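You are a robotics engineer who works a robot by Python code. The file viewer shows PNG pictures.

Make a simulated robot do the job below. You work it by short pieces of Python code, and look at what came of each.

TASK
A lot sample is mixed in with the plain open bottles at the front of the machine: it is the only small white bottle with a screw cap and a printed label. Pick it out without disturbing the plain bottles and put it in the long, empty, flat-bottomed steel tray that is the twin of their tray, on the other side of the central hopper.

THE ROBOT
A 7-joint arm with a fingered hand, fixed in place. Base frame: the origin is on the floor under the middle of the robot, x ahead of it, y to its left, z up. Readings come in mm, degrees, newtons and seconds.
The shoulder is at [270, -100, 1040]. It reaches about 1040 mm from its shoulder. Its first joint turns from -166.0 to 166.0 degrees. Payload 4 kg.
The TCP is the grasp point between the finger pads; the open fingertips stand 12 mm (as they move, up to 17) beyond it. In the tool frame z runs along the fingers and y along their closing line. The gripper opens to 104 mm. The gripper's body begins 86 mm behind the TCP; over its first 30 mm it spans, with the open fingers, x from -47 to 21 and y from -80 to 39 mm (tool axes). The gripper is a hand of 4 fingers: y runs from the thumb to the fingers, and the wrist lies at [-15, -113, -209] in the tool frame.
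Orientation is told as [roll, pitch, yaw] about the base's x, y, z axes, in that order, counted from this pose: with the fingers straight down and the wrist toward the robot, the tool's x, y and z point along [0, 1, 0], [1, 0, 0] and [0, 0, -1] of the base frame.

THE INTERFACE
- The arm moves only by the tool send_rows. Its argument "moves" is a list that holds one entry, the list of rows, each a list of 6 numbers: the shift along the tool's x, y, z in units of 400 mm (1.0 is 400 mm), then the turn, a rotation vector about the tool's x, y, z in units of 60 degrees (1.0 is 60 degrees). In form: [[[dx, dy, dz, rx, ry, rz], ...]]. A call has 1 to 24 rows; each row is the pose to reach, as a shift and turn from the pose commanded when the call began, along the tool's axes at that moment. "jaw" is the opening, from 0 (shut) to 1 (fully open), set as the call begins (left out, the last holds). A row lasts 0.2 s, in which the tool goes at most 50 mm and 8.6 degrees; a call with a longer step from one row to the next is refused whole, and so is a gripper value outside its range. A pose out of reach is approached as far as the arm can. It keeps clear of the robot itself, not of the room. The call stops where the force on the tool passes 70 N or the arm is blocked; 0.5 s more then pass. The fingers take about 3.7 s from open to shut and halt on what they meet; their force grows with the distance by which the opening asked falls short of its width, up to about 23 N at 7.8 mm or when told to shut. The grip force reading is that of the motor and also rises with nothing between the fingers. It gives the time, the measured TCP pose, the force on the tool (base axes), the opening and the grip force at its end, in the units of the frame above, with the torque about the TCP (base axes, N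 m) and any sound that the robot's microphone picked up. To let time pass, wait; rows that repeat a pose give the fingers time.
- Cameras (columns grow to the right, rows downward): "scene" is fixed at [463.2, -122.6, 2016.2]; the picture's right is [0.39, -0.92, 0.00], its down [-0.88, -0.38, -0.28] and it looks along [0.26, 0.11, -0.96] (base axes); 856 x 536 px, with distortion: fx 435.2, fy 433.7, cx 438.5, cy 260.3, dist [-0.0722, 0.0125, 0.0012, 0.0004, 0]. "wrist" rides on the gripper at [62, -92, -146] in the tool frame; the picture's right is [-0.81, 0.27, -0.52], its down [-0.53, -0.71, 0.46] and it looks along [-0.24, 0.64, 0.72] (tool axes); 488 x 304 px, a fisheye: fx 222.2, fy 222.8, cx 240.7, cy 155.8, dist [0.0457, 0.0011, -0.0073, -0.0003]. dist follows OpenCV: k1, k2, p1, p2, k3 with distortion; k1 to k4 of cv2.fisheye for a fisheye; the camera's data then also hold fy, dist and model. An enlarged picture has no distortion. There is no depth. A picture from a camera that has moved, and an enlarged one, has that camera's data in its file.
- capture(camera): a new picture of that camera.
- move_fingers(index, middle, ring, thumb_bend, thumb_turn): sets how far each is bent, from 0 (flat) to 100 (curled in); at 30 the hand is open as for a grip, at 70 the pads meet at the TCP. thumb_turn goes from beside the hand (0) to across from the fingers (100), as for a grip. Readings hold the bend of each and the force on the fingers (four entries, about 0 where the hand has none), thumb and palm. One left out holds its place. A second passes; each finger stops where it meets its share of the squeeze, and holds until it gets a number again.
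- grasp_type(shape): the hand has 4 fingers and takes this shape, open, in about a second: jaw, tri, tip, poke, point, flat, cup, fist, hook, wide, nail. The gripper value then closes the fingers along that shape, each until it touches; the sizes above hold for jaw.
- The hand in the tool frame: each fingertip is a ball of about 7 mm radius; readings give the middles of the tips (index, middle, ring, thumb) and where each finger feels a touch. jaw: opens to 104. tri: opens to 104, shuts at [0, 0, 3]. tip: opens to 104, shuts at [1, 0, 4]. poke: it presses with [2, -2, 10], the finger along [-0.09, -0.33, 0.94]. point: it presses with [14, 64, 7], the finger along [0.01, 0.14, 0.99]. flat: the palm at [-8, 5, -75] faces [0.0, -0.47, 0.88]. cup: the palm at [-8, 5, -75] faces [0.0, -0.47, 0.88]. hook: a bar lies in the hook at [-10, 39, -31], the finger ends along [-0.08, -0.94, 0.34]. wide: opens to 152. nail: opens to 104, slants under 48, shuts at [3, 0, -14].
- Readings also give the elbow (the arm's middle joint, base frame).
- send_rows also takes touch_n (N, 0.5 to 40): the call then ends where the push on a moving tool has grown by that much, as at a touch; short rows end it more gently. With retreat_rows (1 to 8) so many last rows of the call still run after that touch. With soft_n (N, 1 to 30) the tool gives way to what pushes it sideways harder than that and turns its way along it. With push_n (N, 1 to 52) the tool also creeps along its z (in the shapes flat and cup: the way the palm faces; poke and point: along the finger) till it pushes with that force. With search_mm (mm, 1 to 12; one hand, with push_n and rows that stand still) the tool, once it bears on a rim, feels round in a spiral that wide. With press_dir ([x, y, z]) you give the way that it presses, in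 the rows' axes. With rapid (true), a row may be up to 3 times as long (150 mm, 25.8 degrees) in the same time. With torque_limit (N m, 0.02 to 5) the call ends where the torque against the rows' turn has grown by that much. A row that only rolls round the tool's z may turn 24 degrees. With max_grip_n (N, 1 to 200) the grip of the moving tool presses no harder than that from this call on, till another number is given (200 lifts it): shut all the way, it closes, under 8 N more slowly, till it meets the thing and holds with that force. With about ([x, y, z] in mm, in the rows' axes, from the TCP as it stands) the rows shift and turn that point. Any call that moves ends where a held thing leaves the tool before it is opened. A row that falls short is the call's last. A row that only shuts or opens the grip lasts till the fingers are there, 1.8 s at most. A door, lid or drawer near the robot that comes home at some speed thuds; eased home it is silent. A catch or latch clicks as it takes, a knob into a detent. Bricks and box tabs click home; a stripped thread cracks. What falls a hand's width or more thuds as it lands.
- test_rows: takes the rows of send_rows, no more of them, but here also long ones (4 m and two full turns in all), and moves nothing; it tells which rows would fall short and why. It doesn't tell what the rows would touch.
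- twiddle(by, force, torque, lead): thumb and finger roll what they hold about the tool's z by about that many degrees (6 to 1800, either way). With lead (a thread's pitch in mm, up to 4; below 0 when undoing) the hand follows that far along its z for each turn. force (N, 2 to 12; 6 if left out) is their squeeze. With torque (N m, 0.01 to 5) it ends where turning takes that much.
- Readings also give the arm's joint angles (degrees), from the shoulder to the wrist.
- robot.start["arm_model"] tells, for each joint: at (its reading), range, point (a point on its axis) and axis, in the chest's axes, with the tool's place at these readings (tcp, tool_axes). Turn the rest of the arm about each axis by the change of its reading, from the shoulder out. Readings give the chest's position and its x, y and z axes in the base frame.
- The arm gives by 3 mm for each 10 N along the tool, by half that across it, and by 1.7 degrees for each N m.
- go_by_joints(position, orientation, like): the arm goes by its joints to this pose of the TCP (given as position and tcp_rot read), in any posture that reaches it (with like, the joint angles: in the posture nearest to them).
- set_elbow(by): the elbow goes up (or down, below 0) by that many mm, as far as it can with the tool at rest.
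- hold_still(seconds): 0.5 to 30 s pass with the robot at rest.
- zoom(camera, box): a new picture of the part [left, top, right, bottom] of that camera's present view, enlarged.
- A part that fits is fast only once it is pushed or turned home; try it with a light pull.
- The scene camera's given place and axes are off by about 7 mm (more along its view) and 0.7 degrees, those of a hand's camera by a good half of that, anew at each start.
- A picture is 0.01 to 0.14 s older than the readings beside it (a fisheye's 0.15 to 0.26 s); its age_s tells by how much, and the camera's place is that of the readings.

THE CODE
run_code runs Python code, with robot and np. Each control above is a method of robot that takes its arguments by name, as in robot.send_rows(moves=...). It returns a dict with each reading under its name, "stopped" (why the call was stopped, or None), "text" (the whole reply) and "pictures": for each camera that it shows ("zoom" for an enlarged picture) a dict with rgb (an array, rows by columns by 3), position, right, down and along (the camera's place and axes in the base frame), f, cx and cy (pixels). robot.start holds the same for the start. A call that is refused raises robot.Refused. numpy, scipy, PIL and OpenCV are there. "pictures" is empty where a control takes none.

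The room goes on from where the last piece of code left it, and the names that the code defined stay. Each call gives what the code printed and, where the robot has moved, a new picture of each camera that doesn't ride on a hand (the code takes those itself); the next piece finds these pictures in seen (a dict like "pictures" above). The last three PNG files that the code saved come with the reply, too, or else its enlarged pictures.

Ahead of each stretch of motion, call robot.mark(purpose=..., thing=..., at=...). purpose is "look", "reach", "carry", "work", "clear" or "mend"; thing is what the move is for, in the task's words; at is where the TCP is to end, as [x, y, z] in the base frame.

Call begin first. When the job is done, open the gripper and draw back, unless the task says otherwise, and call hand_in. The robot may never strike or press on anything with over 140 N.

Request:
begin()

```text
The code runs in /workdir/runs/start0.
clock: 0.0
position: [428.8, -376.9, 1173.8]
tcp_rot: [0.1, 0.1, 0.0]
wrist_force: [0.4, 1.0, -0.9]
ft_torque: [0.0, 0.02, 0.02]
grip_width: 103.6
gripper_force: 0.0
shape: jaw
bend: [30.0, 30.0, 30.0, 30.0, 97.0]
finger forces: [0.0, 0.0, 0.1, 0.0, 0.1, 0.0]
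fingertips: [[6.1, 57.1, 3.1], [-11.3, 59.1, 3.6], [-28.5, 59.8, -0.2], [0.9, -58.8, 1.7]]
joint angles: [-0.9, -36.9, -50.7, 123.1, -0.3, 56.4, -49.9]
elbow: [36.3, -132.1, 1394.8]
chest position: [270.4, -0.9, 1038.9]
chest axes: [[1.0, 0.0, -0.0011], [0.0, 1.0, 0.0013], [0.0011, -0.0013, 1.0]]
at 0 s; pictures: scene
```

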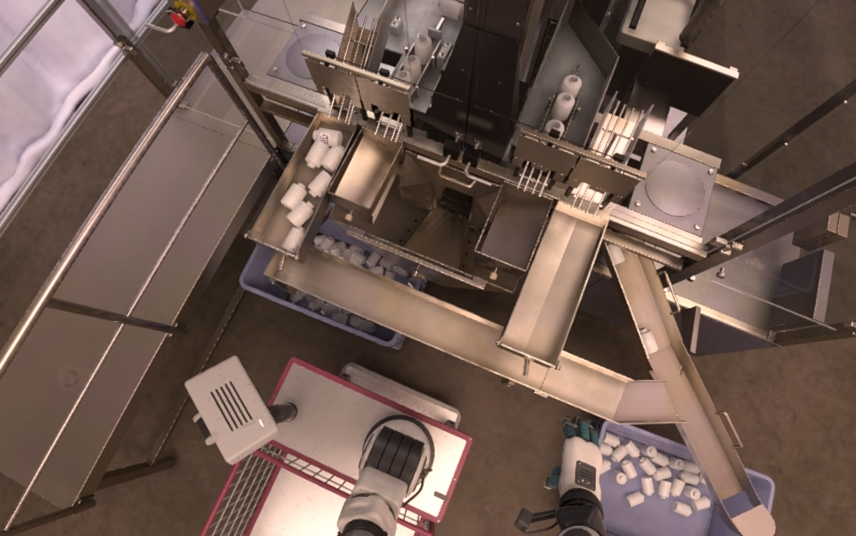

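```python
from PIL import Image
print(robot.start.keys())
print(robot.start['arm_model'])
sc=robot.start['pictures']['scene']
print({k:v for k,v in sc.items() if k!='rgb'})
z1=robot.zoom(camera='scene',box=[230,100,390,270])
z2=robot.zoom(camera='scene',box=[290,115,360,185])
z3=robot.zoom(camera='scene',box=[460,180,660,390])
for z in (z1,z2,z3):
    print({k:(v if k!='rgb' else v.shape) for k,v in z['pictures']['zoom'].items()})
```

```text
dict_keys(['stopped', 'text', 'clock', 'position', 'tcp_rot', 'wrist_force', 'ft_torque', 'grip_width', 'gripper_force', 'shape', 'bend', 'finger forces', 'fingertips', 'joint angles', 'elbow', 'chest position', 'chest axes', 'pictures', 'arm_model'])
{'at': [-0.86, -36.86, -50.72, 123.09, -0.28, 56.42, -49.86], 'range': [[-164.0, 164.0], [-84.0, 118.0], [-147.0, 147.0], [2.0, 147.0], [-164.0, 164.0], [-115.0, 115.0], [-172.0, 172.0]], 'point': [[-1.0, -98.8, -142.9], [-1.1, -98.7, 1.1], [-77.5, -99.7, 102.8], [-235.1, -132.7, 355.3], [-152.3, -226.4, 376.4], [42.5, -389.4, 346.5], [84.6, -389.4, 290.6]], 'axis': [[0.0011, -0.0013, -1.0], [-0.015, 0.9999, -0.0013], [-0.6007, -0.008, 0.7994], [0.6093, 0.6429, 0.4642], [0.7617, -0.6373, -0.117], [0.6104, 0.645, 0.4599], [0.6026, -0.0012, -0.7981]], 'slides': [False, False, False, False, False, False, False], 'tcp': [156.1, -374.7, 137.4], 'tool_axes': [[0.0004, 1.0, -0.0012], [1.0, -0.0004, 0.001], [0.001, -0.0012, -1.0]]}
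{'position': array([ 463.2, -122.6, 2016.2]), 'right': array([ 0.3937, -0.9192,  0.    ]), 'down': array([-0.8823, -0.3779, -0.2806]), 'along': array([ 0.258 ,  0.1105, -0.9598]), 'f': 435.2, 'cx': 438.5, 'cy': 260.3, 'fy': 433.7, 'dist': array([-0.0722,  0.0125,  0.0012,  0.0004,  0.    ]), 'model': 'radial', 'age_s': 0.119}
{'position': array([ 463.2, -122.6, 2016.2]), 'right': array([ 0.3937, -0.9192,  0.    ]), 'down': array([-0.8823, -0.3779, -0.2806]), 'along': array([ 0.258 ,  0.1105, -0.9598]), 'f': 1332.4, 'cx': 830.6, 'cy': 506.7, 'age_s': 0.119, 'rgb': (537, 856, 3)}
{'position': array([ 463.2, -122.6, 2016.2]), 'right': array([ 0.3937, -0.9192,  0.    ]), 'down': array([-0.8823, -0.3779, -0.2806]), 'along': array([ 0.258 ,  0.1105, -0.9598]), 'f': 3219.2, 'cx': 1279.1, 'cy': 1098.4, 'age_s': 0.119, 'rgb': (537, 856, 3)}
{'position': array([ 463.2, -122.6, 2016.2]), 'right': array([ 0.3937, -0.9192,  0.    ]), 'down': array([-0.8823, -0.3779, -0.2806]), 'along': array([ 0.258 ,  0.1105, -0.9598]), 'f': 1083.4, 'cx': 118.9, 'cy': 205.2, 'age_s': 0.119, 'rgb': (537, 856, 3)}
at 0 s; pictures: 002_zoom.png, 003_zoom.png, 004_zoom.png
```

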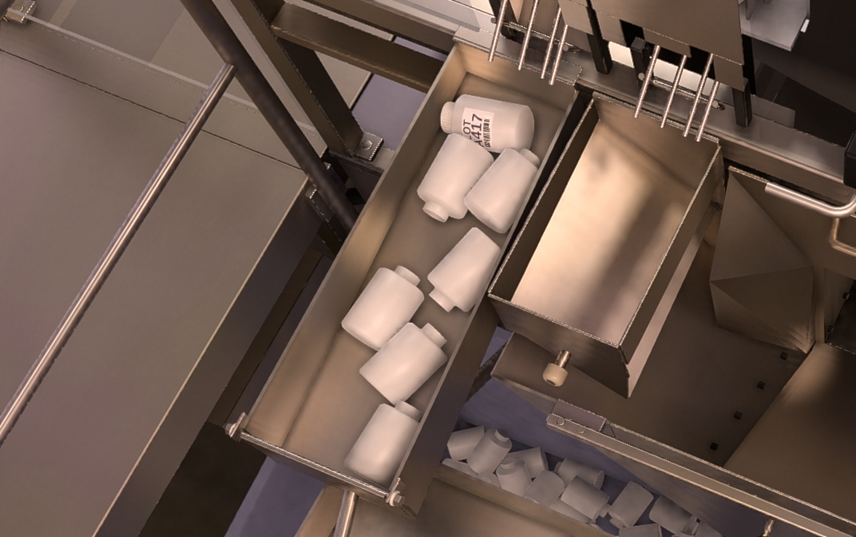

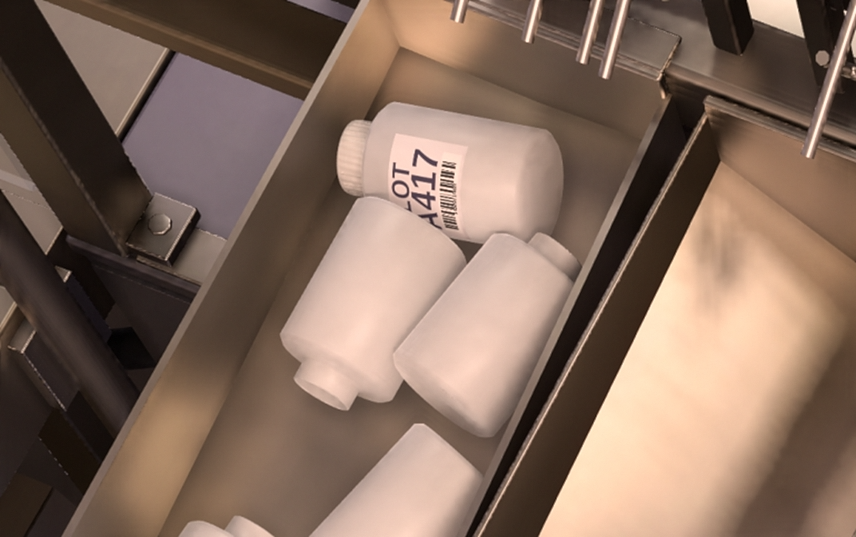

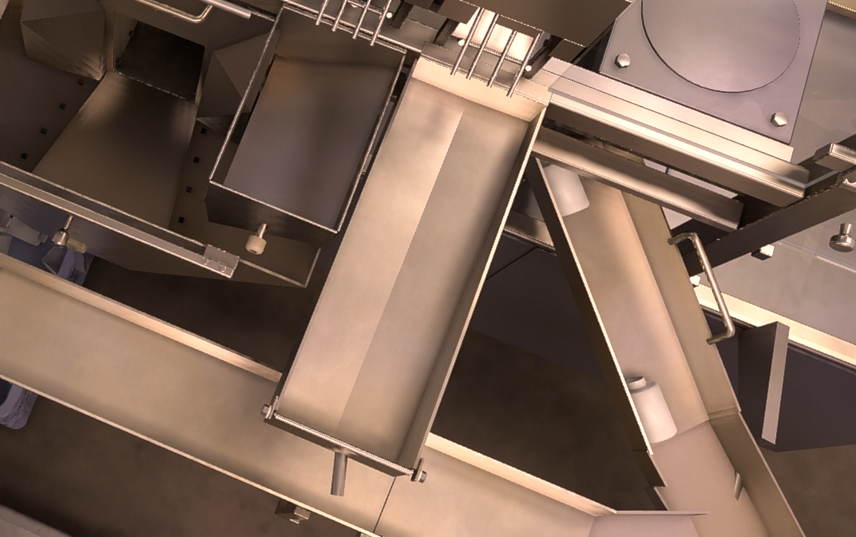

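```python
import cv2
from scipy.spatial.transform import Rotation as Rot
w0=robot.capture(camera='wrist')['pictures']['wrist']
print({k:(v if k!='rgb' else v.shape) for k,v in w0.items()})
def ray(p,u,v):
    fx=p['f']; fy=p.get('fy',fx)
    K=np.array([[fx,0,p['cx']],[0,fy,p['cy']],[0,0,1.]])
    pt=np.array([[[u,v]]],float)
    if 'dist' in p and p.get('dist') is not None:
        if p['model']=='radial':
            n=cv2.undistortPoints(pt,K,np.array(p['dist']))[0,0]
        else:
            n=cv2.fisheye.undistortPoints(pt,K,np.array(p['dist'],float).reshape(4,1))[0,0]
    else:
        n=np.array([(u-p['cx'])/fx,(v-p['cy'])/fy])
    d=n[0]*np.array(p['right'])+n[1]*np.array(p['down'])+np.array(p['along'])
    return np.array(p['position'],float),d/np.linalg.norm(d)
def atz(p,u,v,z):
    o,d=ray(p,u,v); return o+d*(z-o[2])/d[2]
def proj(p,P):
    P=np.atleast_2d(np.array(P,float))-np.array(p['position'])
    c=np.stack([P@p['right'],P@p['down'],P@p['along']],1)
    fx=p['f']; fy=p.get('fy',fx)
    K=np.array([[fx,0,p['cx']],[0,fy,p['cy']],[0,0,1.]])
    if 'dist' in p and p.get('dist') is not None:
        if p['model']=='radial':
            return cv2.projectPoints(c,np.zeros(3),np.zeros(3),K,np.array(p['dist']))[0][:,0]
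        return cv2.fisheye.projectPoints(c[:,None,:],np.zeros(3),np.zeros(3),K,np.array(p['dist'],float).reshape(4,1))[0][:,0]
    return np.stack([fx*c[:,0]/c[:,2]+p['cx'],fy*c[:,1]/c[:,2]+p['cy']],1)
def tri(obs):
    A=np.zeros((3,3));b=np.zeros(3);rs=[]
    for p,u,v in obs:
        o,d=ray(p,u,v);M=np.eye(3)-np.outer(d,d);A+=M;b+=M@o;rs.append((o,M))
    X=np.linalg.solve(A,b)
    return X,[float(np.linalg.norm(M@(X-o))) for o,M in rs]
Image.fromarray(w0['rgb']).resize((1464,912),Image.LANCZOS).save('w0.png')
Z1=z1['pictures']['zoom'];Z2=z2['pictures']['zoom'];Z3=z3['pictures']['zoom']
for z in (800,900,1000):
    print(z,atz(Z2,460,170,z),atz(Z3,410,260,z))
```

```text
{'position': array([ 336.3, -317.8, 1321.1]), 'right': array([ 0.2743, -0.8113,  0.5163]), 'down': array([-0.7145, -0.5312, -0.4553]), 'along': array([ 0.6437, -0.244 , -0.7254]), 'f': 222.2, 'cx': 240.7, 'cy': 155.8, 'fy': 222.8, 'dist': array([ 0.0457,  0.0011, -0.0073, -0.0003]), 'model': 'fisheye', 'age_s': 0.224, 'rgb': (304, 488, 3)}
800 [1033.71358024  504.77550016  800.        ] [ 861.72137804 -316.88826586  800.        ]
900 [986.8040604  453.19060457 900.        ] [ 828.95362783 -300.91323989  900.        ]
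1000 [ 939.89454057  401.60570898 1000.        ] [ 796.18587762 -284.93821392 1000.        ]
at 0 s; pictures: w0.png
```

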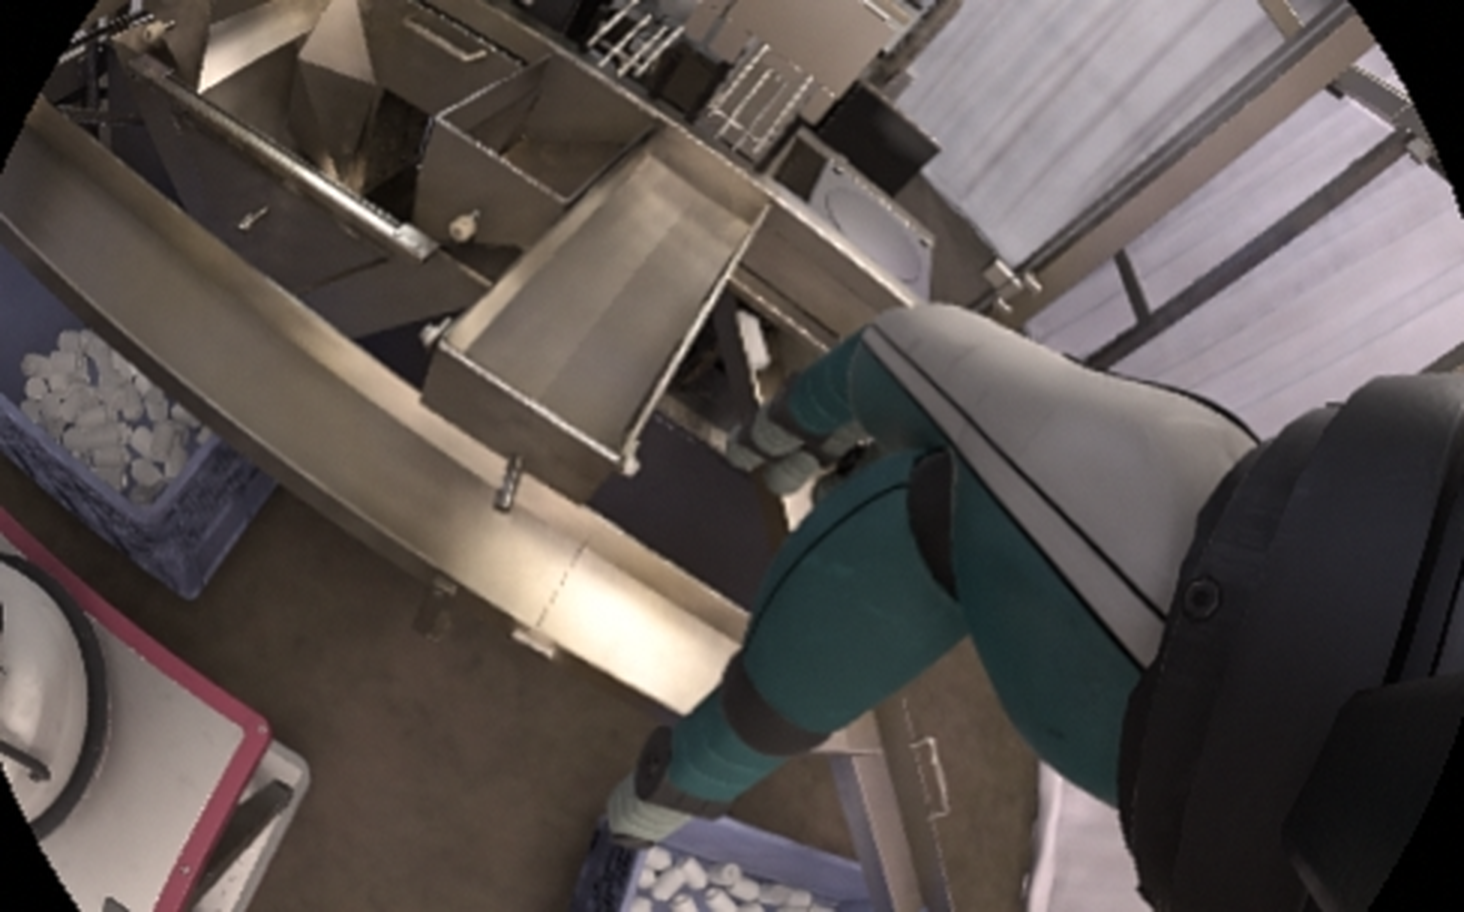

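```python
wz=robot.zoom(camera='wrist',box=[120,20,280,180])['pictures']['zoom']
s4=robot.zoom(camera='scene',box=[485,320,585,385])['pictures']['zoom']
s5=robot.zoom(camera='scene',box=[530,175,630,240])['pictures']['zoom']
```

```text
at 0 s; pictures: 006_zoom.png, 007_zoom.png, 008_zoom.png
```

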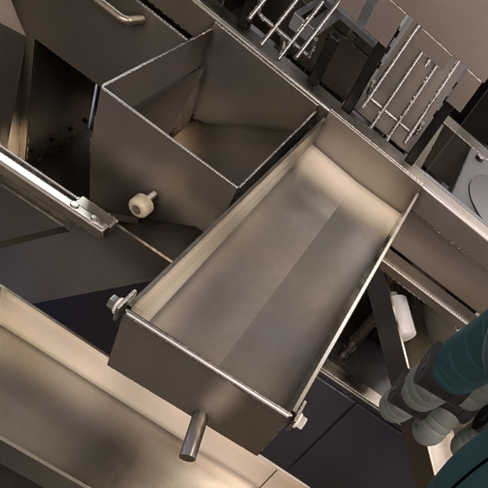

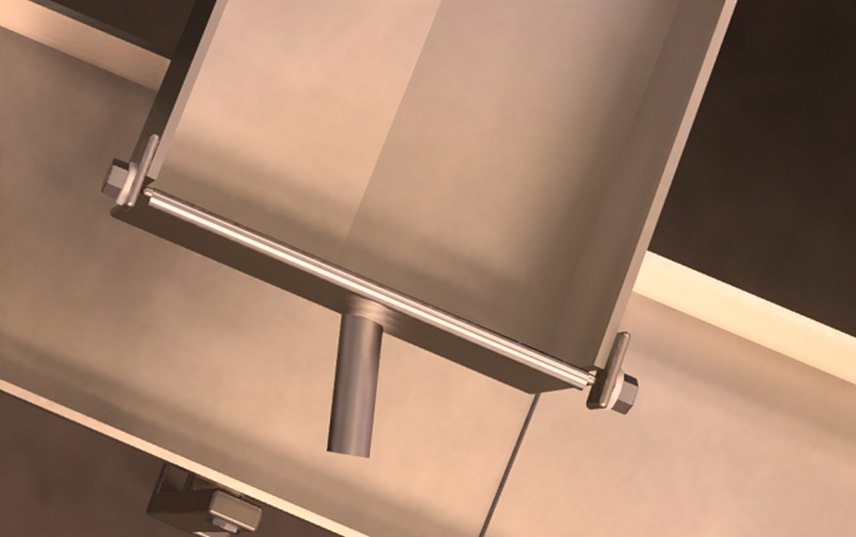

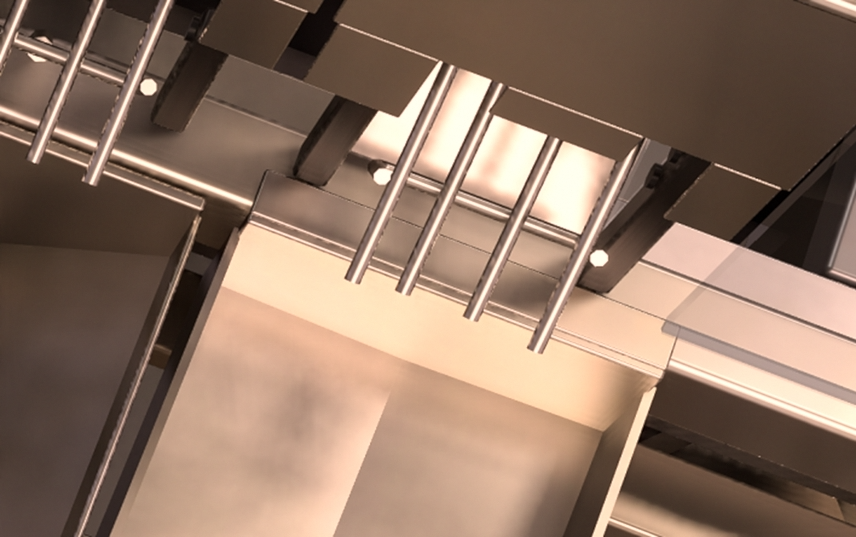

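```python
np.set_printoptions(precision=1,suppress=True)
pts={
'near left top':[(wz,128,311),(s4,150,195)],
'near right top':[(wz,291,416),(s4,590,380)],
'pin end':[(wz,187,457),(s4,348,455)],
'near left bottom':[(wz,108,363),(s4,112,213)],
'near right bottom':[(wz,256,455),(s4,535,394)],
'far left top':[(wz,328,113),(s5,243,226)],
'far right top':[(wz,418,193),(s5,655,388)],
'far left floor':[(wz,312,144),(s5,222,287)],
'far right floor':[(wz,402,214),(s5,603,431)],
'bin near left':[(wz,103,86),(Z3,211,181)],
'bin near right':[(wz,237,187),(Z3,337,232)],
'bin far right':[(wz,319,108),(s5,202,205)],
'knob':[(wz,141,206),(Z3,255,245)],
}
for k,o in pts.items(): print(k,*tri(o))
```

```text
near left top [ 613.9 -223.   958.5] [0.6770987013691163, 0.6770987013691311]
near right top [ 615.9 -366.1  951.9] [4.328826492532832, 4.328826492532837]
pin end [ 574.5 -316.9  880.7] [1.5733424490139096, 1.5733424490139925]
near left bottom [ 614.5 -220.7  881.4] [0.1656872689645885, 0.1656872689646959]
near right bottom [ 616.1 -367.3  872.9] [2.467727753213923, 2.4677277532139064]
far left top [1014.4 -231.6  975. ] [4.872041893697087, 4.872041893697006]
far right top [1017.4 -373.5  965.3] [5.684014392709566, 5.684014392709617]
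far left floor [1013.  -234.5  931.4] [2.572513595254817, 2.5725135952548435]
far right floor [1015.3 -371.9  929.1] [7.009218274429133, 7.00921827442902]
bin near left [805.4 -78.7 969.5] [1.1127590331540202, 1.1127590331538817]
bin near right [ 807.5 -216.3  964.2] [2.533083541153911, 2.533083541153939]
bin far right [1019.1 -218.3  970.2] [5.749802985275568, 5.749802985275559]
knob [ 782.  -146.1  895.2] [1.9390076256288247, 1.939007625628814]
at 0 s; pictures: none, as the robot has not moved
```

```python
print('near left top',atz(Z1,243,436,955),'near right top',atz(Z1,388,496,955))
print('far left top',atz(Z1,456,41,970),'far right top',atz(Z2,668,95,970))
print('far left floor',atz(Z2,399,46,930),'far right floor(occl)',atz(Z2,640,138,930))
print('bin', atz(Z1,489,294,967),atz(Z1,620,347,967),atz(Z1,594,95,970),atz(Z1,720,142,970))
for z in (940,950,960):
    print(z,'cap',atz(Z2,345,157,z),'bottom',atz(Z2,545,187,z),'side',atz(Z2,470,116,z),atz(Z2,455,238,z))
s6=robot.zoom(camera='scene',box=[270,20,430,160])['pictures']['zoom']
s7=robot.zoom(camera='scene',box=[305,120,351,152])['pictures']['zoom']
s8=robot.zoom(camera='scene',box=[130,0,500,300])['pictures']['zoom']
```

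```text
near left top [610.5 479.3 955. ] near right top [612.  341.6 955. ]
far left top [1016.4  485.7  970. ] far right top [1012.8  360.5  970. ]
far left floor [1012.3  484.7  930. ] far right floor(occl) [1012.5  380.4  930. ]
bin [804.8 343.5 967. ] [804.8 218.5 967. ] [1015.3  345.3  970. ] [1016.3  221.3  970. ]
940 cap [955.8 475.4 940. ] bottom [974.2 399.5 940. ] side [990.5 439.8 940. ] [941.2 420.9 940. ]
950 cap [951.2 469.8 950. ] bottom [969.5 394.7 950. ] side [985.6 434.6 950. ] [936.8 415.8 950. ]
960 cap [946.7 464.3 960. ] bottom [964.7 389.8 960. ] side [980.7 429.4 960. ] [932.4 410.8 960. ]
at 0 s; pictures: 009_zoom.png, 010_zoom.png, 011_zoom.png
```

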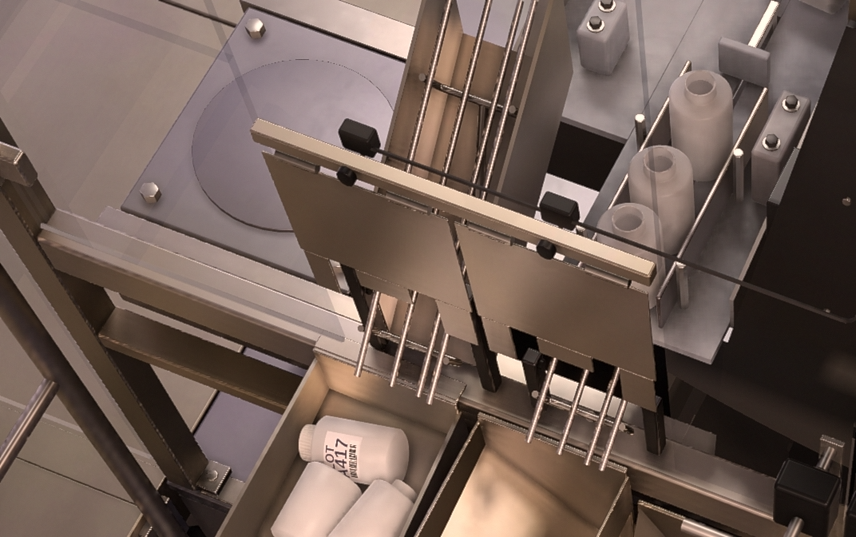

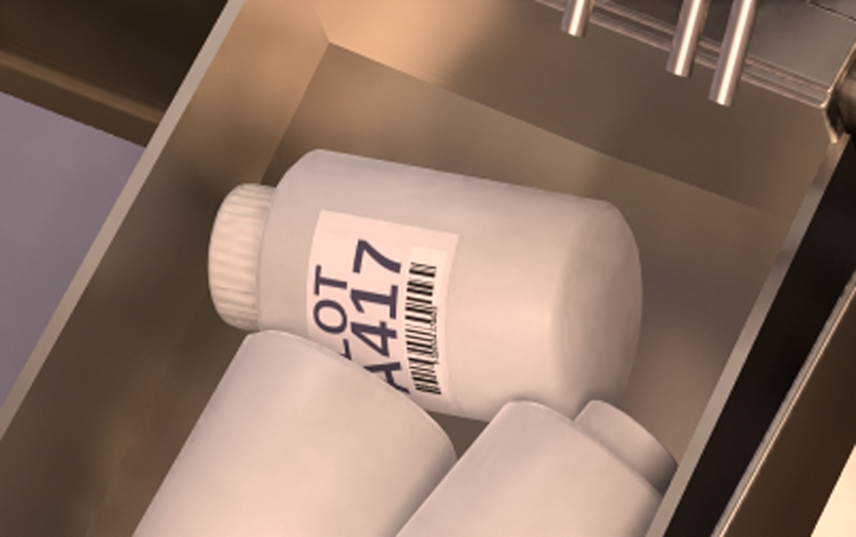

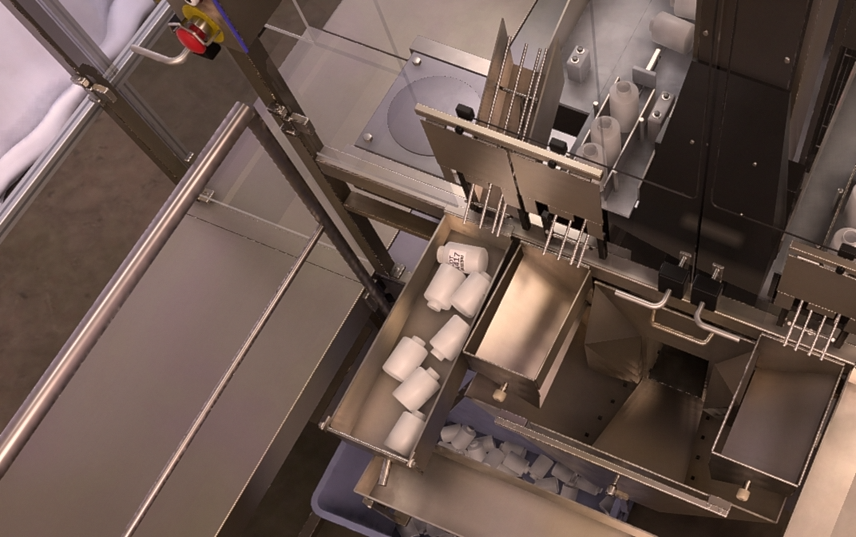

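```python
wz2=robot.zoom(camera='wrist',box=[190,0,290,75])['pictures']['zoom']
wz3=robot.zoom(camera='wrist',box=[215,0,345,110])['pictures']['zoom']
s9=robot.zoom(camera='scene',box=[500,115,670,225])['pictures']['zoom']
Image.fromarray(wz2['rgb']).resize((wz2['rgb'].shape[1]*2,wz2['rgb'].shape[0]*2),Image.LANCZOS).save('a.png')
Image.fromarray(wz3['rgb']).resize((wz3['rgb'].shape[1]*2,wz3['rgb'].shape[0]*2),Image.LANCZOS).save('b.png')
Image.fromarray(s9['rgb']).save('c.png')
```

```text
at 0 s; pictures: a.png, b.png, c.png
```

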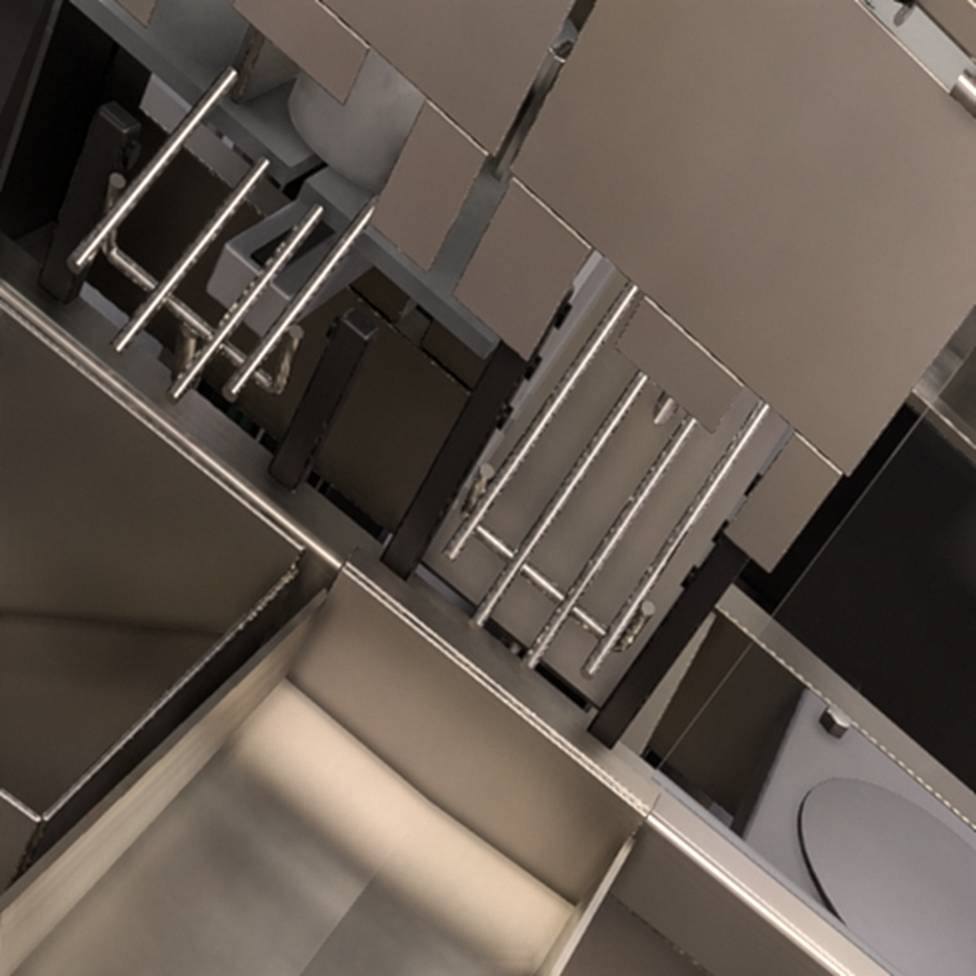

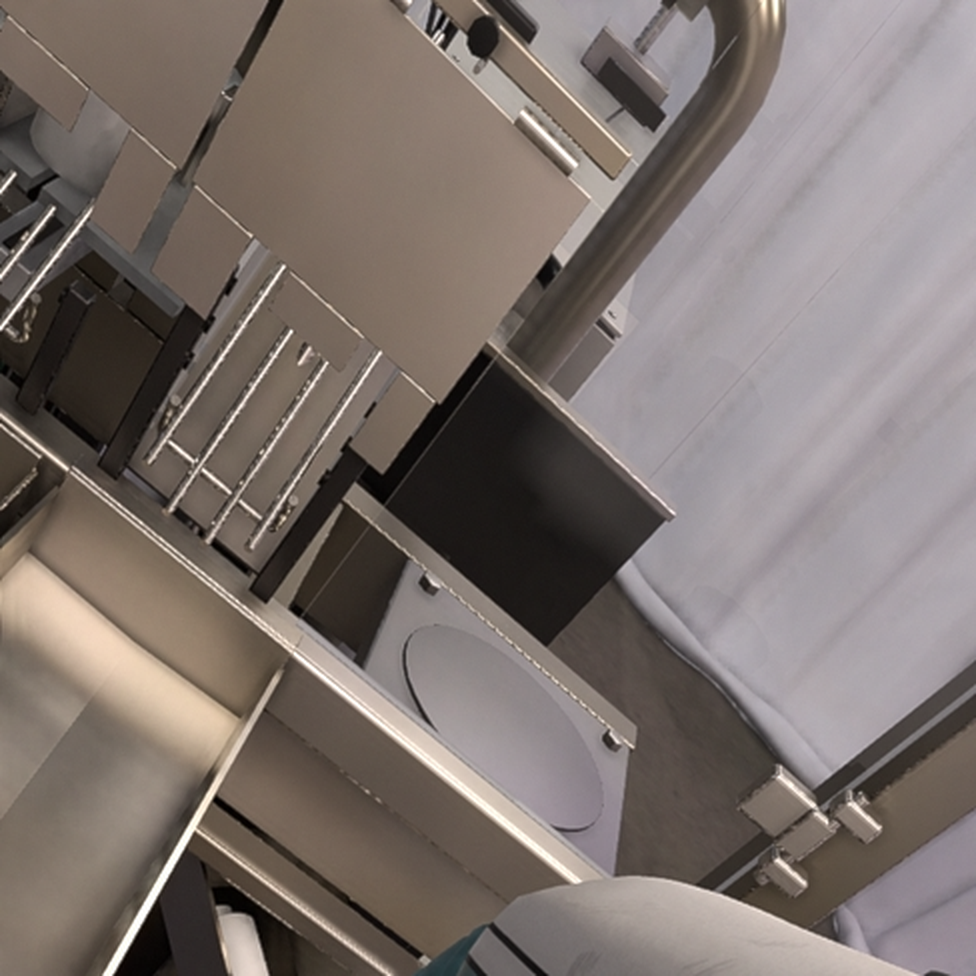

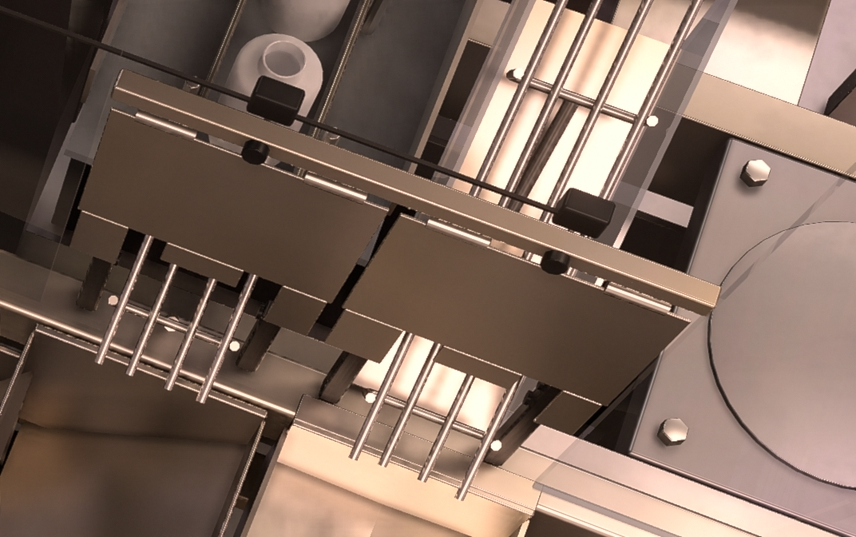

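```python
pts2={
'rod1':[(wz2,451/2,555/2),(s5,353,280)],
'rod2':[(wz2,478/2,624/2),(s5,403,292)],
'rod3':[(wz2,531/2,664/2),(s5,472,318)],
'rod4':[(wz2,591/2,671/2),(s5,535,350)],
'flap br':[(wz2,846/2,476/2),(s9,601,405)],
'flap tr':[(wz3,590/2,197/2),(s9,690,321)],
'flap bl':[(wz2,456/2,295/2),(s9,326,341)],
'bar r':[(wz3,617/2,177/2),(s9,712,313)],
'knob':[(wz3,482/2,37/2),(s9,555,263)],
'bolt':[(wz3,430/2,582/2),(s9,755,172)],
'bolt2':[(wz3,430/2,582/2),(s9,674,431)],
'far left top':[(wz2,328/2,592/2),(s5,243,226)],
'far right top':[(wz2,632/2,838/2),(s5,655,388)],
'far left floor':[(wz2,286/2,677/2),(s5,222,287)],
'far right floor':[(wz2,575/2,906/2),(s5,603,431)],
}
for k,o in pts2.items(): print(k,*tri(o))
for uv in [(457,20),(527,40),(583,61),(605,77)]:
    print(atz(Z2,*uv,1000),atz(Z2,*uv,1015))
```

```text
rod1 [ 986.5 -264.5 1020.6] [5.384580503796213, 5.3845805037962915]
rod2 [ 998.6 -283.1 1001.9] [5.70632612123017, 5.706326121230058]
rod3 [ 998.  -305.7 1003. ] [5.958282328585361, 5.958282328585522]
rod4 [ 986.4 -323.9 1020.2] [6.239001551485181, 6.239001551485171]
flap br [1011.8 -355.7 1111.9] [7.384202149849325, 7.3842021498493144]
flap tr [1010.2 -356.7 1203.9] [6.655973082681694, 6.655973082681789]
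flap bl [1013.5 -223.7 1075.4] [5.145635725229412, 5.145635725229232]
bar r [1010.5 -361.  1214.4] [6.178245011352983, 6.178245011352845]
knob [1005.9 -290.3 1216.7] [5.847491992268178, 5.847491992268291]
bolt [1302.2 -442.3  935.1] [7.939592546006533, 7.939592546006434]
bolt2 [1060.2 -412.3 1032.1] [4.715369746150599, 4.715369746150587]
far left top [1019.  -231.9  965.9] [4.190755019705333, 4.1907550197052394]
far right top [1017.2 -373.3  965.5] [5.5896697454519115, 5.58966974545192]
far left floor [1012.7 -234.8  932.1] [2.9774470857849096, 2.977447085784927]
far right floor [1015.4 -371.   928.6] [6.016890643189112, 6.016890643189187]
[ 994.9  431.2 1000. ] [ 987.1  423.  1015. ]
[ 997.5  403.9 1000. ] [ 989.6  396.1 1015. ]
[ 997.6  381.2 1000. ] [ 989.7  373.8 1015. ]
[ 994.8  370.9 1000. ] [ 986.9  363.6 1015. ]
at 0 s; pictures: none, as the robot has not moved
```

```python
def aty(p,u,v,y):
    o,d=ray(p,u,v); return o+d*(y-o[1])/d[1]
def atx(p,u,v,x):
    o,d=ray(p,u,v); return o+d*(x-o[0])/d[0]
def enh(p,name,s=2,clip=3.0):
    im=cv2.resize(p['rgb'],None,fx=s,fy=s,interpolation=cv2.INTER_CUBIC)
    if clip:
        lab=cv2.cvtColor(im,cv2.COLOR_RGB2LAB); lab[...,0]=cv2.createCLAHE(clip,(4,4)).apply(lab[...,0]); im=cv2.cvtColor(lab,cv2.COLOR_LAB2RGB)
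    Image.fromarray(im).save(name); return im
wz4=robot.zoom(camera='wrist',box=[135,45,260,170])['pictures']['zoom']
enh(wz4,'a.png')
s10=robot.zoom(camera='scene',box=[235,180,335,265])['pictures']['zoom']
enh(s10,'b.png',1.5)
enh(Z1,'c.png',1.5)
```

```text
at 0 s; pictures: a.png, b.png, c.png
```

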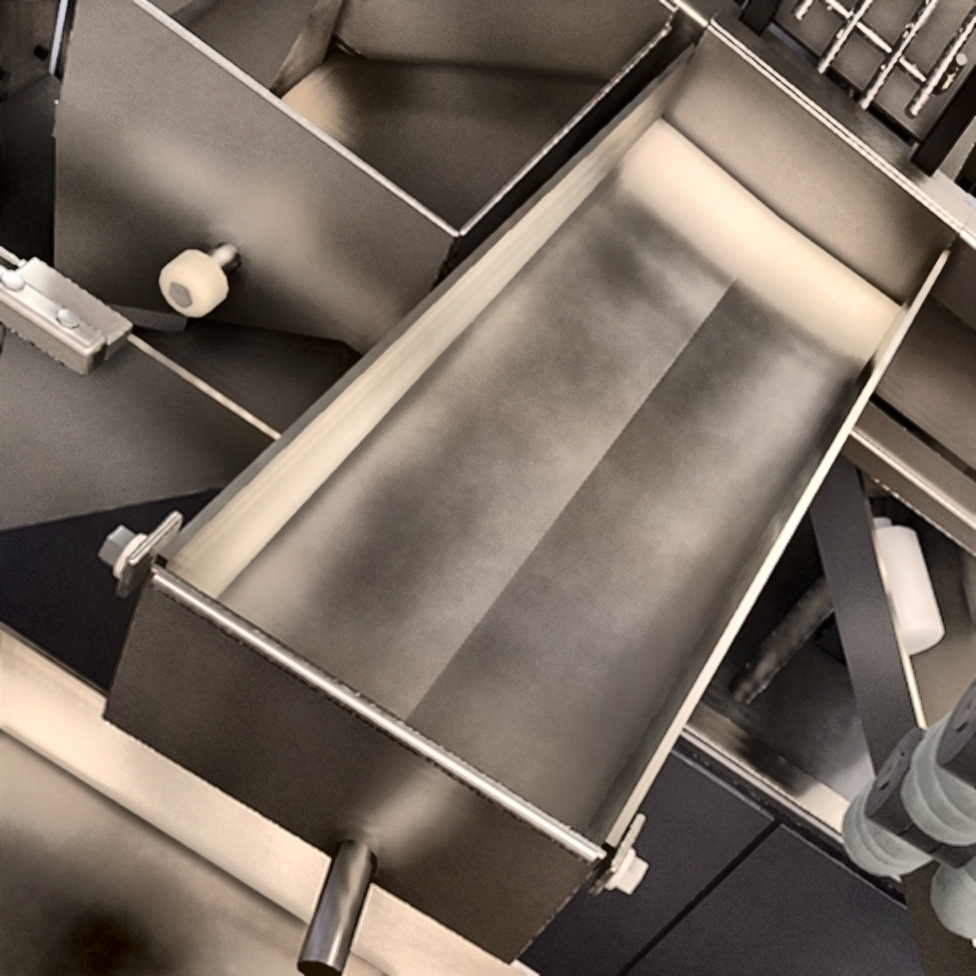

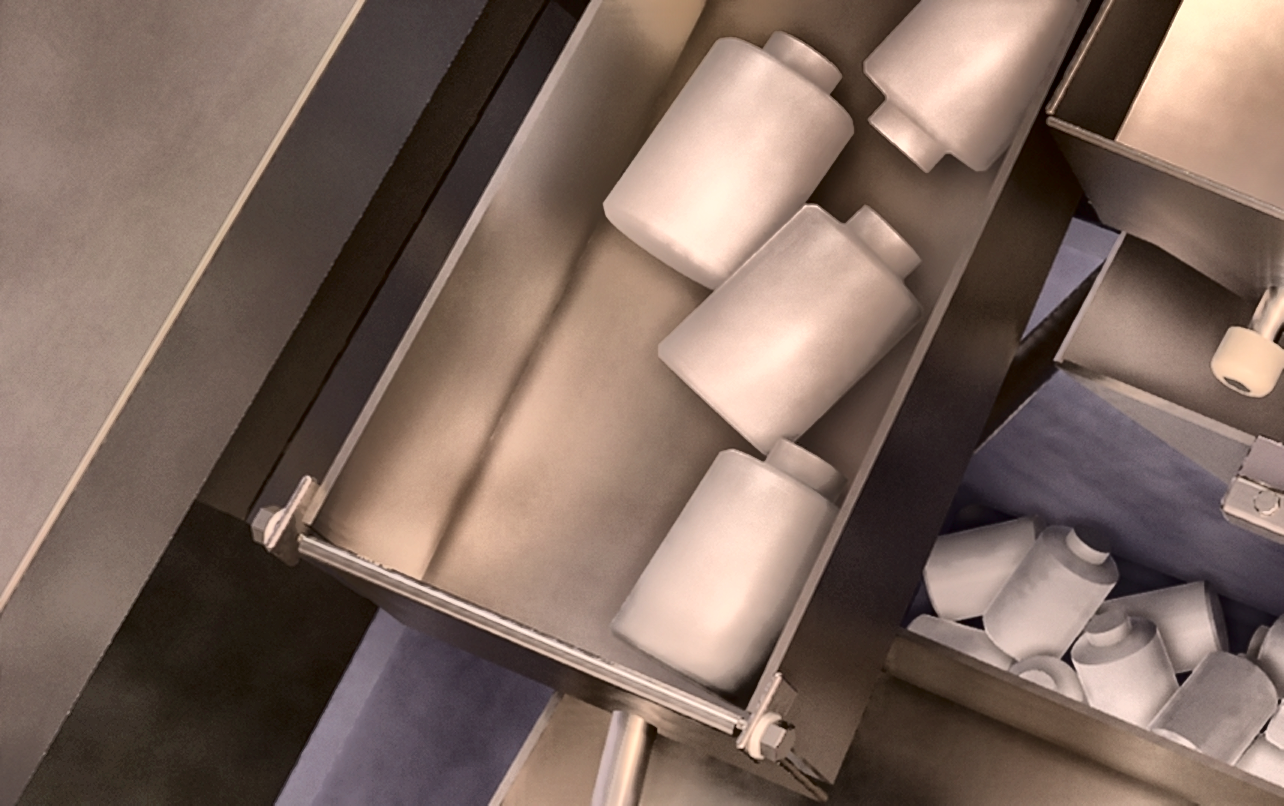

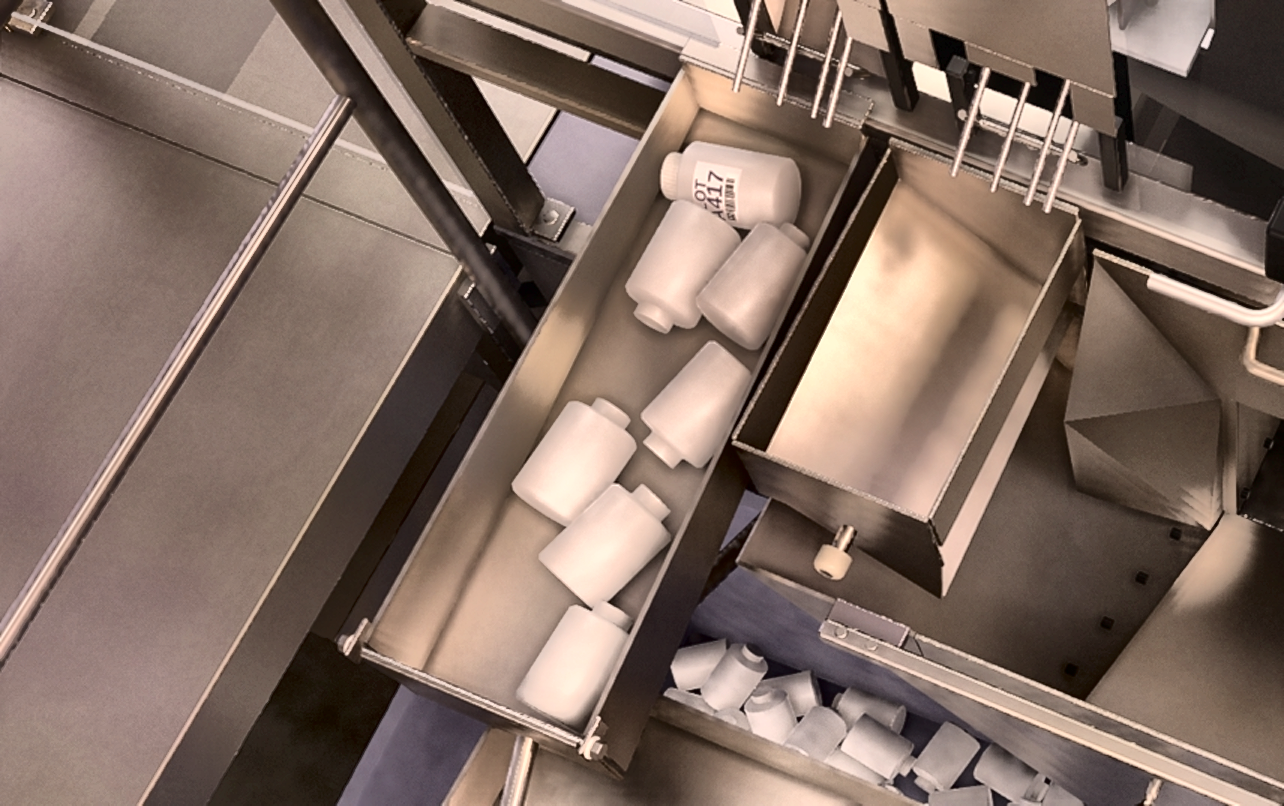

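```python
print(atz(s10,312/1.5,522/1.5,955), atz(Z1,684/1.5,64/1.5,966))
for y in (478,482):
  print('y',y)
  for p,uv in [(s10,(425,575)),(s10,(490,440)),(s10,(590,240)),(Z1,(565,380)),(Z1,(620,260)),(Z1,(699,109))]:
    print(aty(p,uv[0]/1.5,uv[1]/1.5,y))
print('right tray')
for uv in [(220,597),(400,400),(600,185),(661,117)]:
    print(aty(wz4,uv[0]/2,uv[1]/2,-226),aty(wz4,uv[0]/2,uv[1]/2,-232))
```

```text
[617.8 481.7 955. ] [1017.   487.2  966. ]
y 478
[625.5 478.  893. ]
[669.  478.  899.3]
[735. 478. 907.]
[816.7 478.  917.5]
[896.3 478.  932.3]
[1005.1  478.   941.1]
y 482
[626.6 482.  885.5]
[670.4 482.  891.9]
[736.8 482.  899.6]
[819.  482.  910.2]
[899.2 482.  925. ]
[1008.7  482.   934. ]
right tray
[ 668.9 -226.   893.2] [ 647.2 -232.   921.2]
[ 801.9 -226.   889.2] [ 771.5 -232.   917.4]
[1024.2 -226.   876.9] [ 979.3 -232.   905.9]
[1111.9 -226.   875.7] [1061.2 -232.   904.8]
at 0 s; pictures: none, as the robot has not moved
```

```python
from scipy.optimize import least_squares
from scipy.spatial import ConvexHull
SL=np.tan(np.radians(7.0))
def floor(x): return 932-(1012-x)*SL
def axis_of(yaw):
    a=np.array([np.cos(yaw),np.sin(yaw),np.cos(yaw)*SL]); return a/np.linalg.norm(a)
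def ring(c,a,r,n=72):
    u=np.cross(a,[0,0,1.]);u/=np.linalg.norm(u);v=np.cross(a,u);t=np.linspace(0,2*np.pi,n,endpoint=False)
    return c+r*(np.outer(np.cos(t),u)+np.outer(np.sin(t),v))
def hull2(p,P):
    q=proj(p,P);return q[ConvexHull(q).vertices]
def sd(poly,pt): return cv2.pointPolygonTest(poly.astype(np.float32),(float(pt[0]),float(pt[1])),True)
def sd64(poly,pt):
    a=poly;b=np.roll(poly,-1,0);d=b-a;t=np.clip(((pt-a)*d).sum(1)/(d*d).sum(1),0,1)
    dist=np.linalg.norm(a+t[:,None]*d-pt,axis=1).min()
    cr=d[:,0]*(pt[1]-a[:,1])-d[:,1]*(pt[0]-a[:,0])
    return dist if (cr>=0).all() else -dist
body_pts=[(330,151),(400,163),(480,178),(560,194),(600,201),(625,220),(638,255),(642,300),(636,350),(622,390),(440,414),(480,420)]
cap_pts=[(250,183),(270,186),(228,192),(214,218),(208,255),(212,295),(225,320),(245,329)]
def smodel(v):
    x,y,yaw,R,L,rc=v
    a=axis_of(yaw);c=np.array([x,y,floor(x)+R/np.cos(np.arctan(SL))])
    body=np.vstack([ring(c,a,R-2),ring(c+2*a,a,R),ring(c+a*(L-18),a,R)])
    cap=np.vstack([ring(c+a*(L-14),a,rc),ring(c+a*(L-1),a,rc),ring(c+a*L,a,rc-1)])
    return c,a,body,cap
def res(v):
    c,a,b,cp=smodel(v);hb=hull2(s7,b);hc=hull2(s7,cp)
    return [sd64(hb,np.array(q,float)) for q in body_pts]+[sd64(hc,np.array(q,float)) for q in cap_pts]
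r=least_squares(res,[970,392,np.radians(103),24,82,15],x_scale=[1,1,.02,1,1,1])
print(r.x,np.degrees(r.x[2]),np.array(r.fun))
c,a,b,cp=smodel(r.x);print(c,c+a*r.x[4])
im=s7['rgb'].copy()
for q in proj(s7,np.vstack([b,cp])): cv2.circle(im,tuple(int(k) for k in q),1,(0,255,0),-1)
Image.fromarray(im).save('a.png')
```

```text
[967.  394.8   1.8  22.8  75.7  13.8] 100.34281141284258 [ 0.3 -0.  -0.2  0.5 -0.1 -0.1  0.1 -1.1 -0.8  1.9 -1.1  0.6  0.7 -0.1
 -0.9 -1.1 -0.1  1.2  1.3 -1.1]
[967.  394.8 949.4] [953.4 469.3 947.8]
at 0 s; pictures: a.png
```

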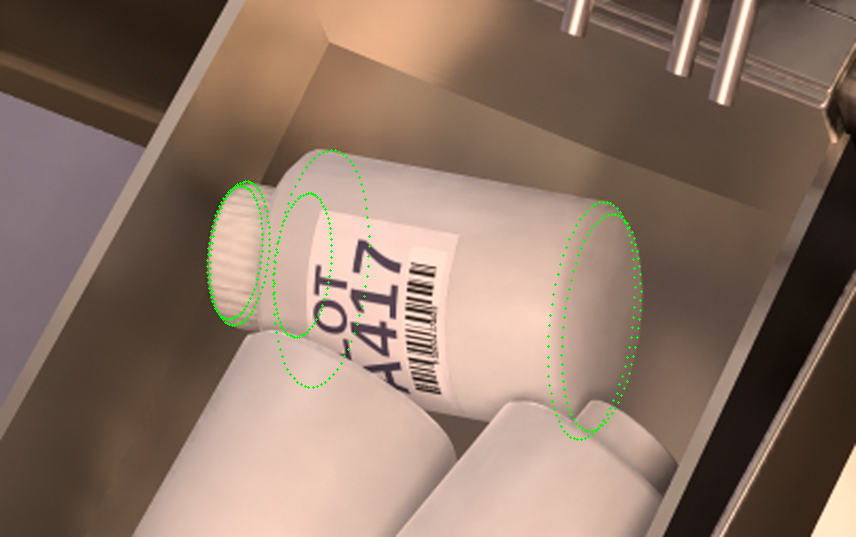

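```python
def pmodel(v):
    x,y,yaw,R,Lb,L,rn=v
    a=axis_of(yaw);c=np.array([x,y,floor(x)+R/np.cos(np.arctan(SL))])
    body=np.vstack([ring(c,a,R-2),ring(c+2*a,a,R),ring(c+a*Lb,a,R),ring(c+a*(Lb+3),a,R-3)])
    neck=np.vstack([ring(c+a*(Lb+3),a,rn),ring(c+a*L,a,rn)])
    return c,a,body,neck
def fitp(bp,npts,v0):
    def res(v):
        c,a,b,n=pmodel(v);hb=hull2(Z2,b);hn=hull2(Z2,n)
        return [sd64(hb,np.array(q,float)) for q in bp]+[sd64(hn,np.array(q,float)) for q in npts]+[0.3*(v[3]-23),0.1*(v[4]-57),0.1*(v[5]-74),0.2*(v[6]-12)]
    r=least_squares(res,v0,x_scale=[1,1,.02,1,1,1,1]);print(r.x,np.degrees(r.x[2]),np.array(r.fun));return r.x
vA=fitp([(358,199),(375,197),(410,209),(445,232),(465,258),(320,265),(282,335),(286,350),(385,402),(400,385)],[(294,378),(310,395),(345,409),(355,400),(299,368)],[930,425,np.radians(180),23,57,74,12])
vB=fitp([(494,235),(440,297),(395,354),(410,387),(450,421),(485,436),(510,234),(550,262),(570,280)],[(537,233),(560,243),(579,264),(530,240)],[875,385,np.radians(-12),23,57,74,12])
vS=r.x
im=Z2['rgb'].copy()
for v in (vA,vB):
    c,a,b,n=pmodel(v)
    for q in proj(Z2,np.vstack([b,n])): cv2.circle(im,tuple(int(k) for k in q),1,(0,255,0),-1)
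Image.fromarray(im).save('a.png')
def topview(extra=None):
    im=np.full((800,800,3),255,np.uint8)
    f=lambda P:np.stack([(500-P[:,1])*4.5,(1025-P[:,0])*4.5],1)
    for (c,a,b,n),col in ((smodel(vS),(255,0,0)),(pmodel(vA),(0,0,255)),(pmodel(vB),(0,0,255))):
        for P in (b,n):
            q=f(P);cv2.polylines(im,[q[ConvexHull(q).vertices].astype(np.int32)],True,col,1)
    cv2.polylines(im,[f(np.array([[615,479],[1013,484],[1013,350],[615,343.]])).astype(np.int32)],True,(0,0,0),1)
    for x in range(860,1030,20): cv2.putText(im,str(x),(0,int((1025-x)*4.5)),0,.4,(0,0,0))
    for y in range(340,500,20): cv2.putText(im,str(y),(int((500-y)*4.5),790),0,.4,(0,0,0))
    if extra is not None:
        for q in f(np.array(extra)): cv2.circle(im,tuple(int(k) for k in q),int(7*4.5),(0,160,0),1)
    return im
Image.fromarray(topview()).save('b.png')
```

```text
[936.7 434.2   3.1  22.4  61.3  72.9  11.3] 176.95869459175285 [ 0.3  1.  -0.8 -0.6  0.3 -0.6  0.5  0.4 -0.5 -0.5 -0.  -1.4  1.5  0.3
 -0.5 -0.2  0.4 -0.1 -0.1]
[878.1 397.1  -0.2  21.6  61.9  74.3   9.6] -13.484736521729932 [ 1.3 -0.7  0.1  0.5 -0.5 -0.  -0.6 -0.  -0.4  0.5 -0.3  0.4 -0.6 -0.4
  0.5  0.  -0.5]
at 0 s; pictures: a.png, b.png
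```

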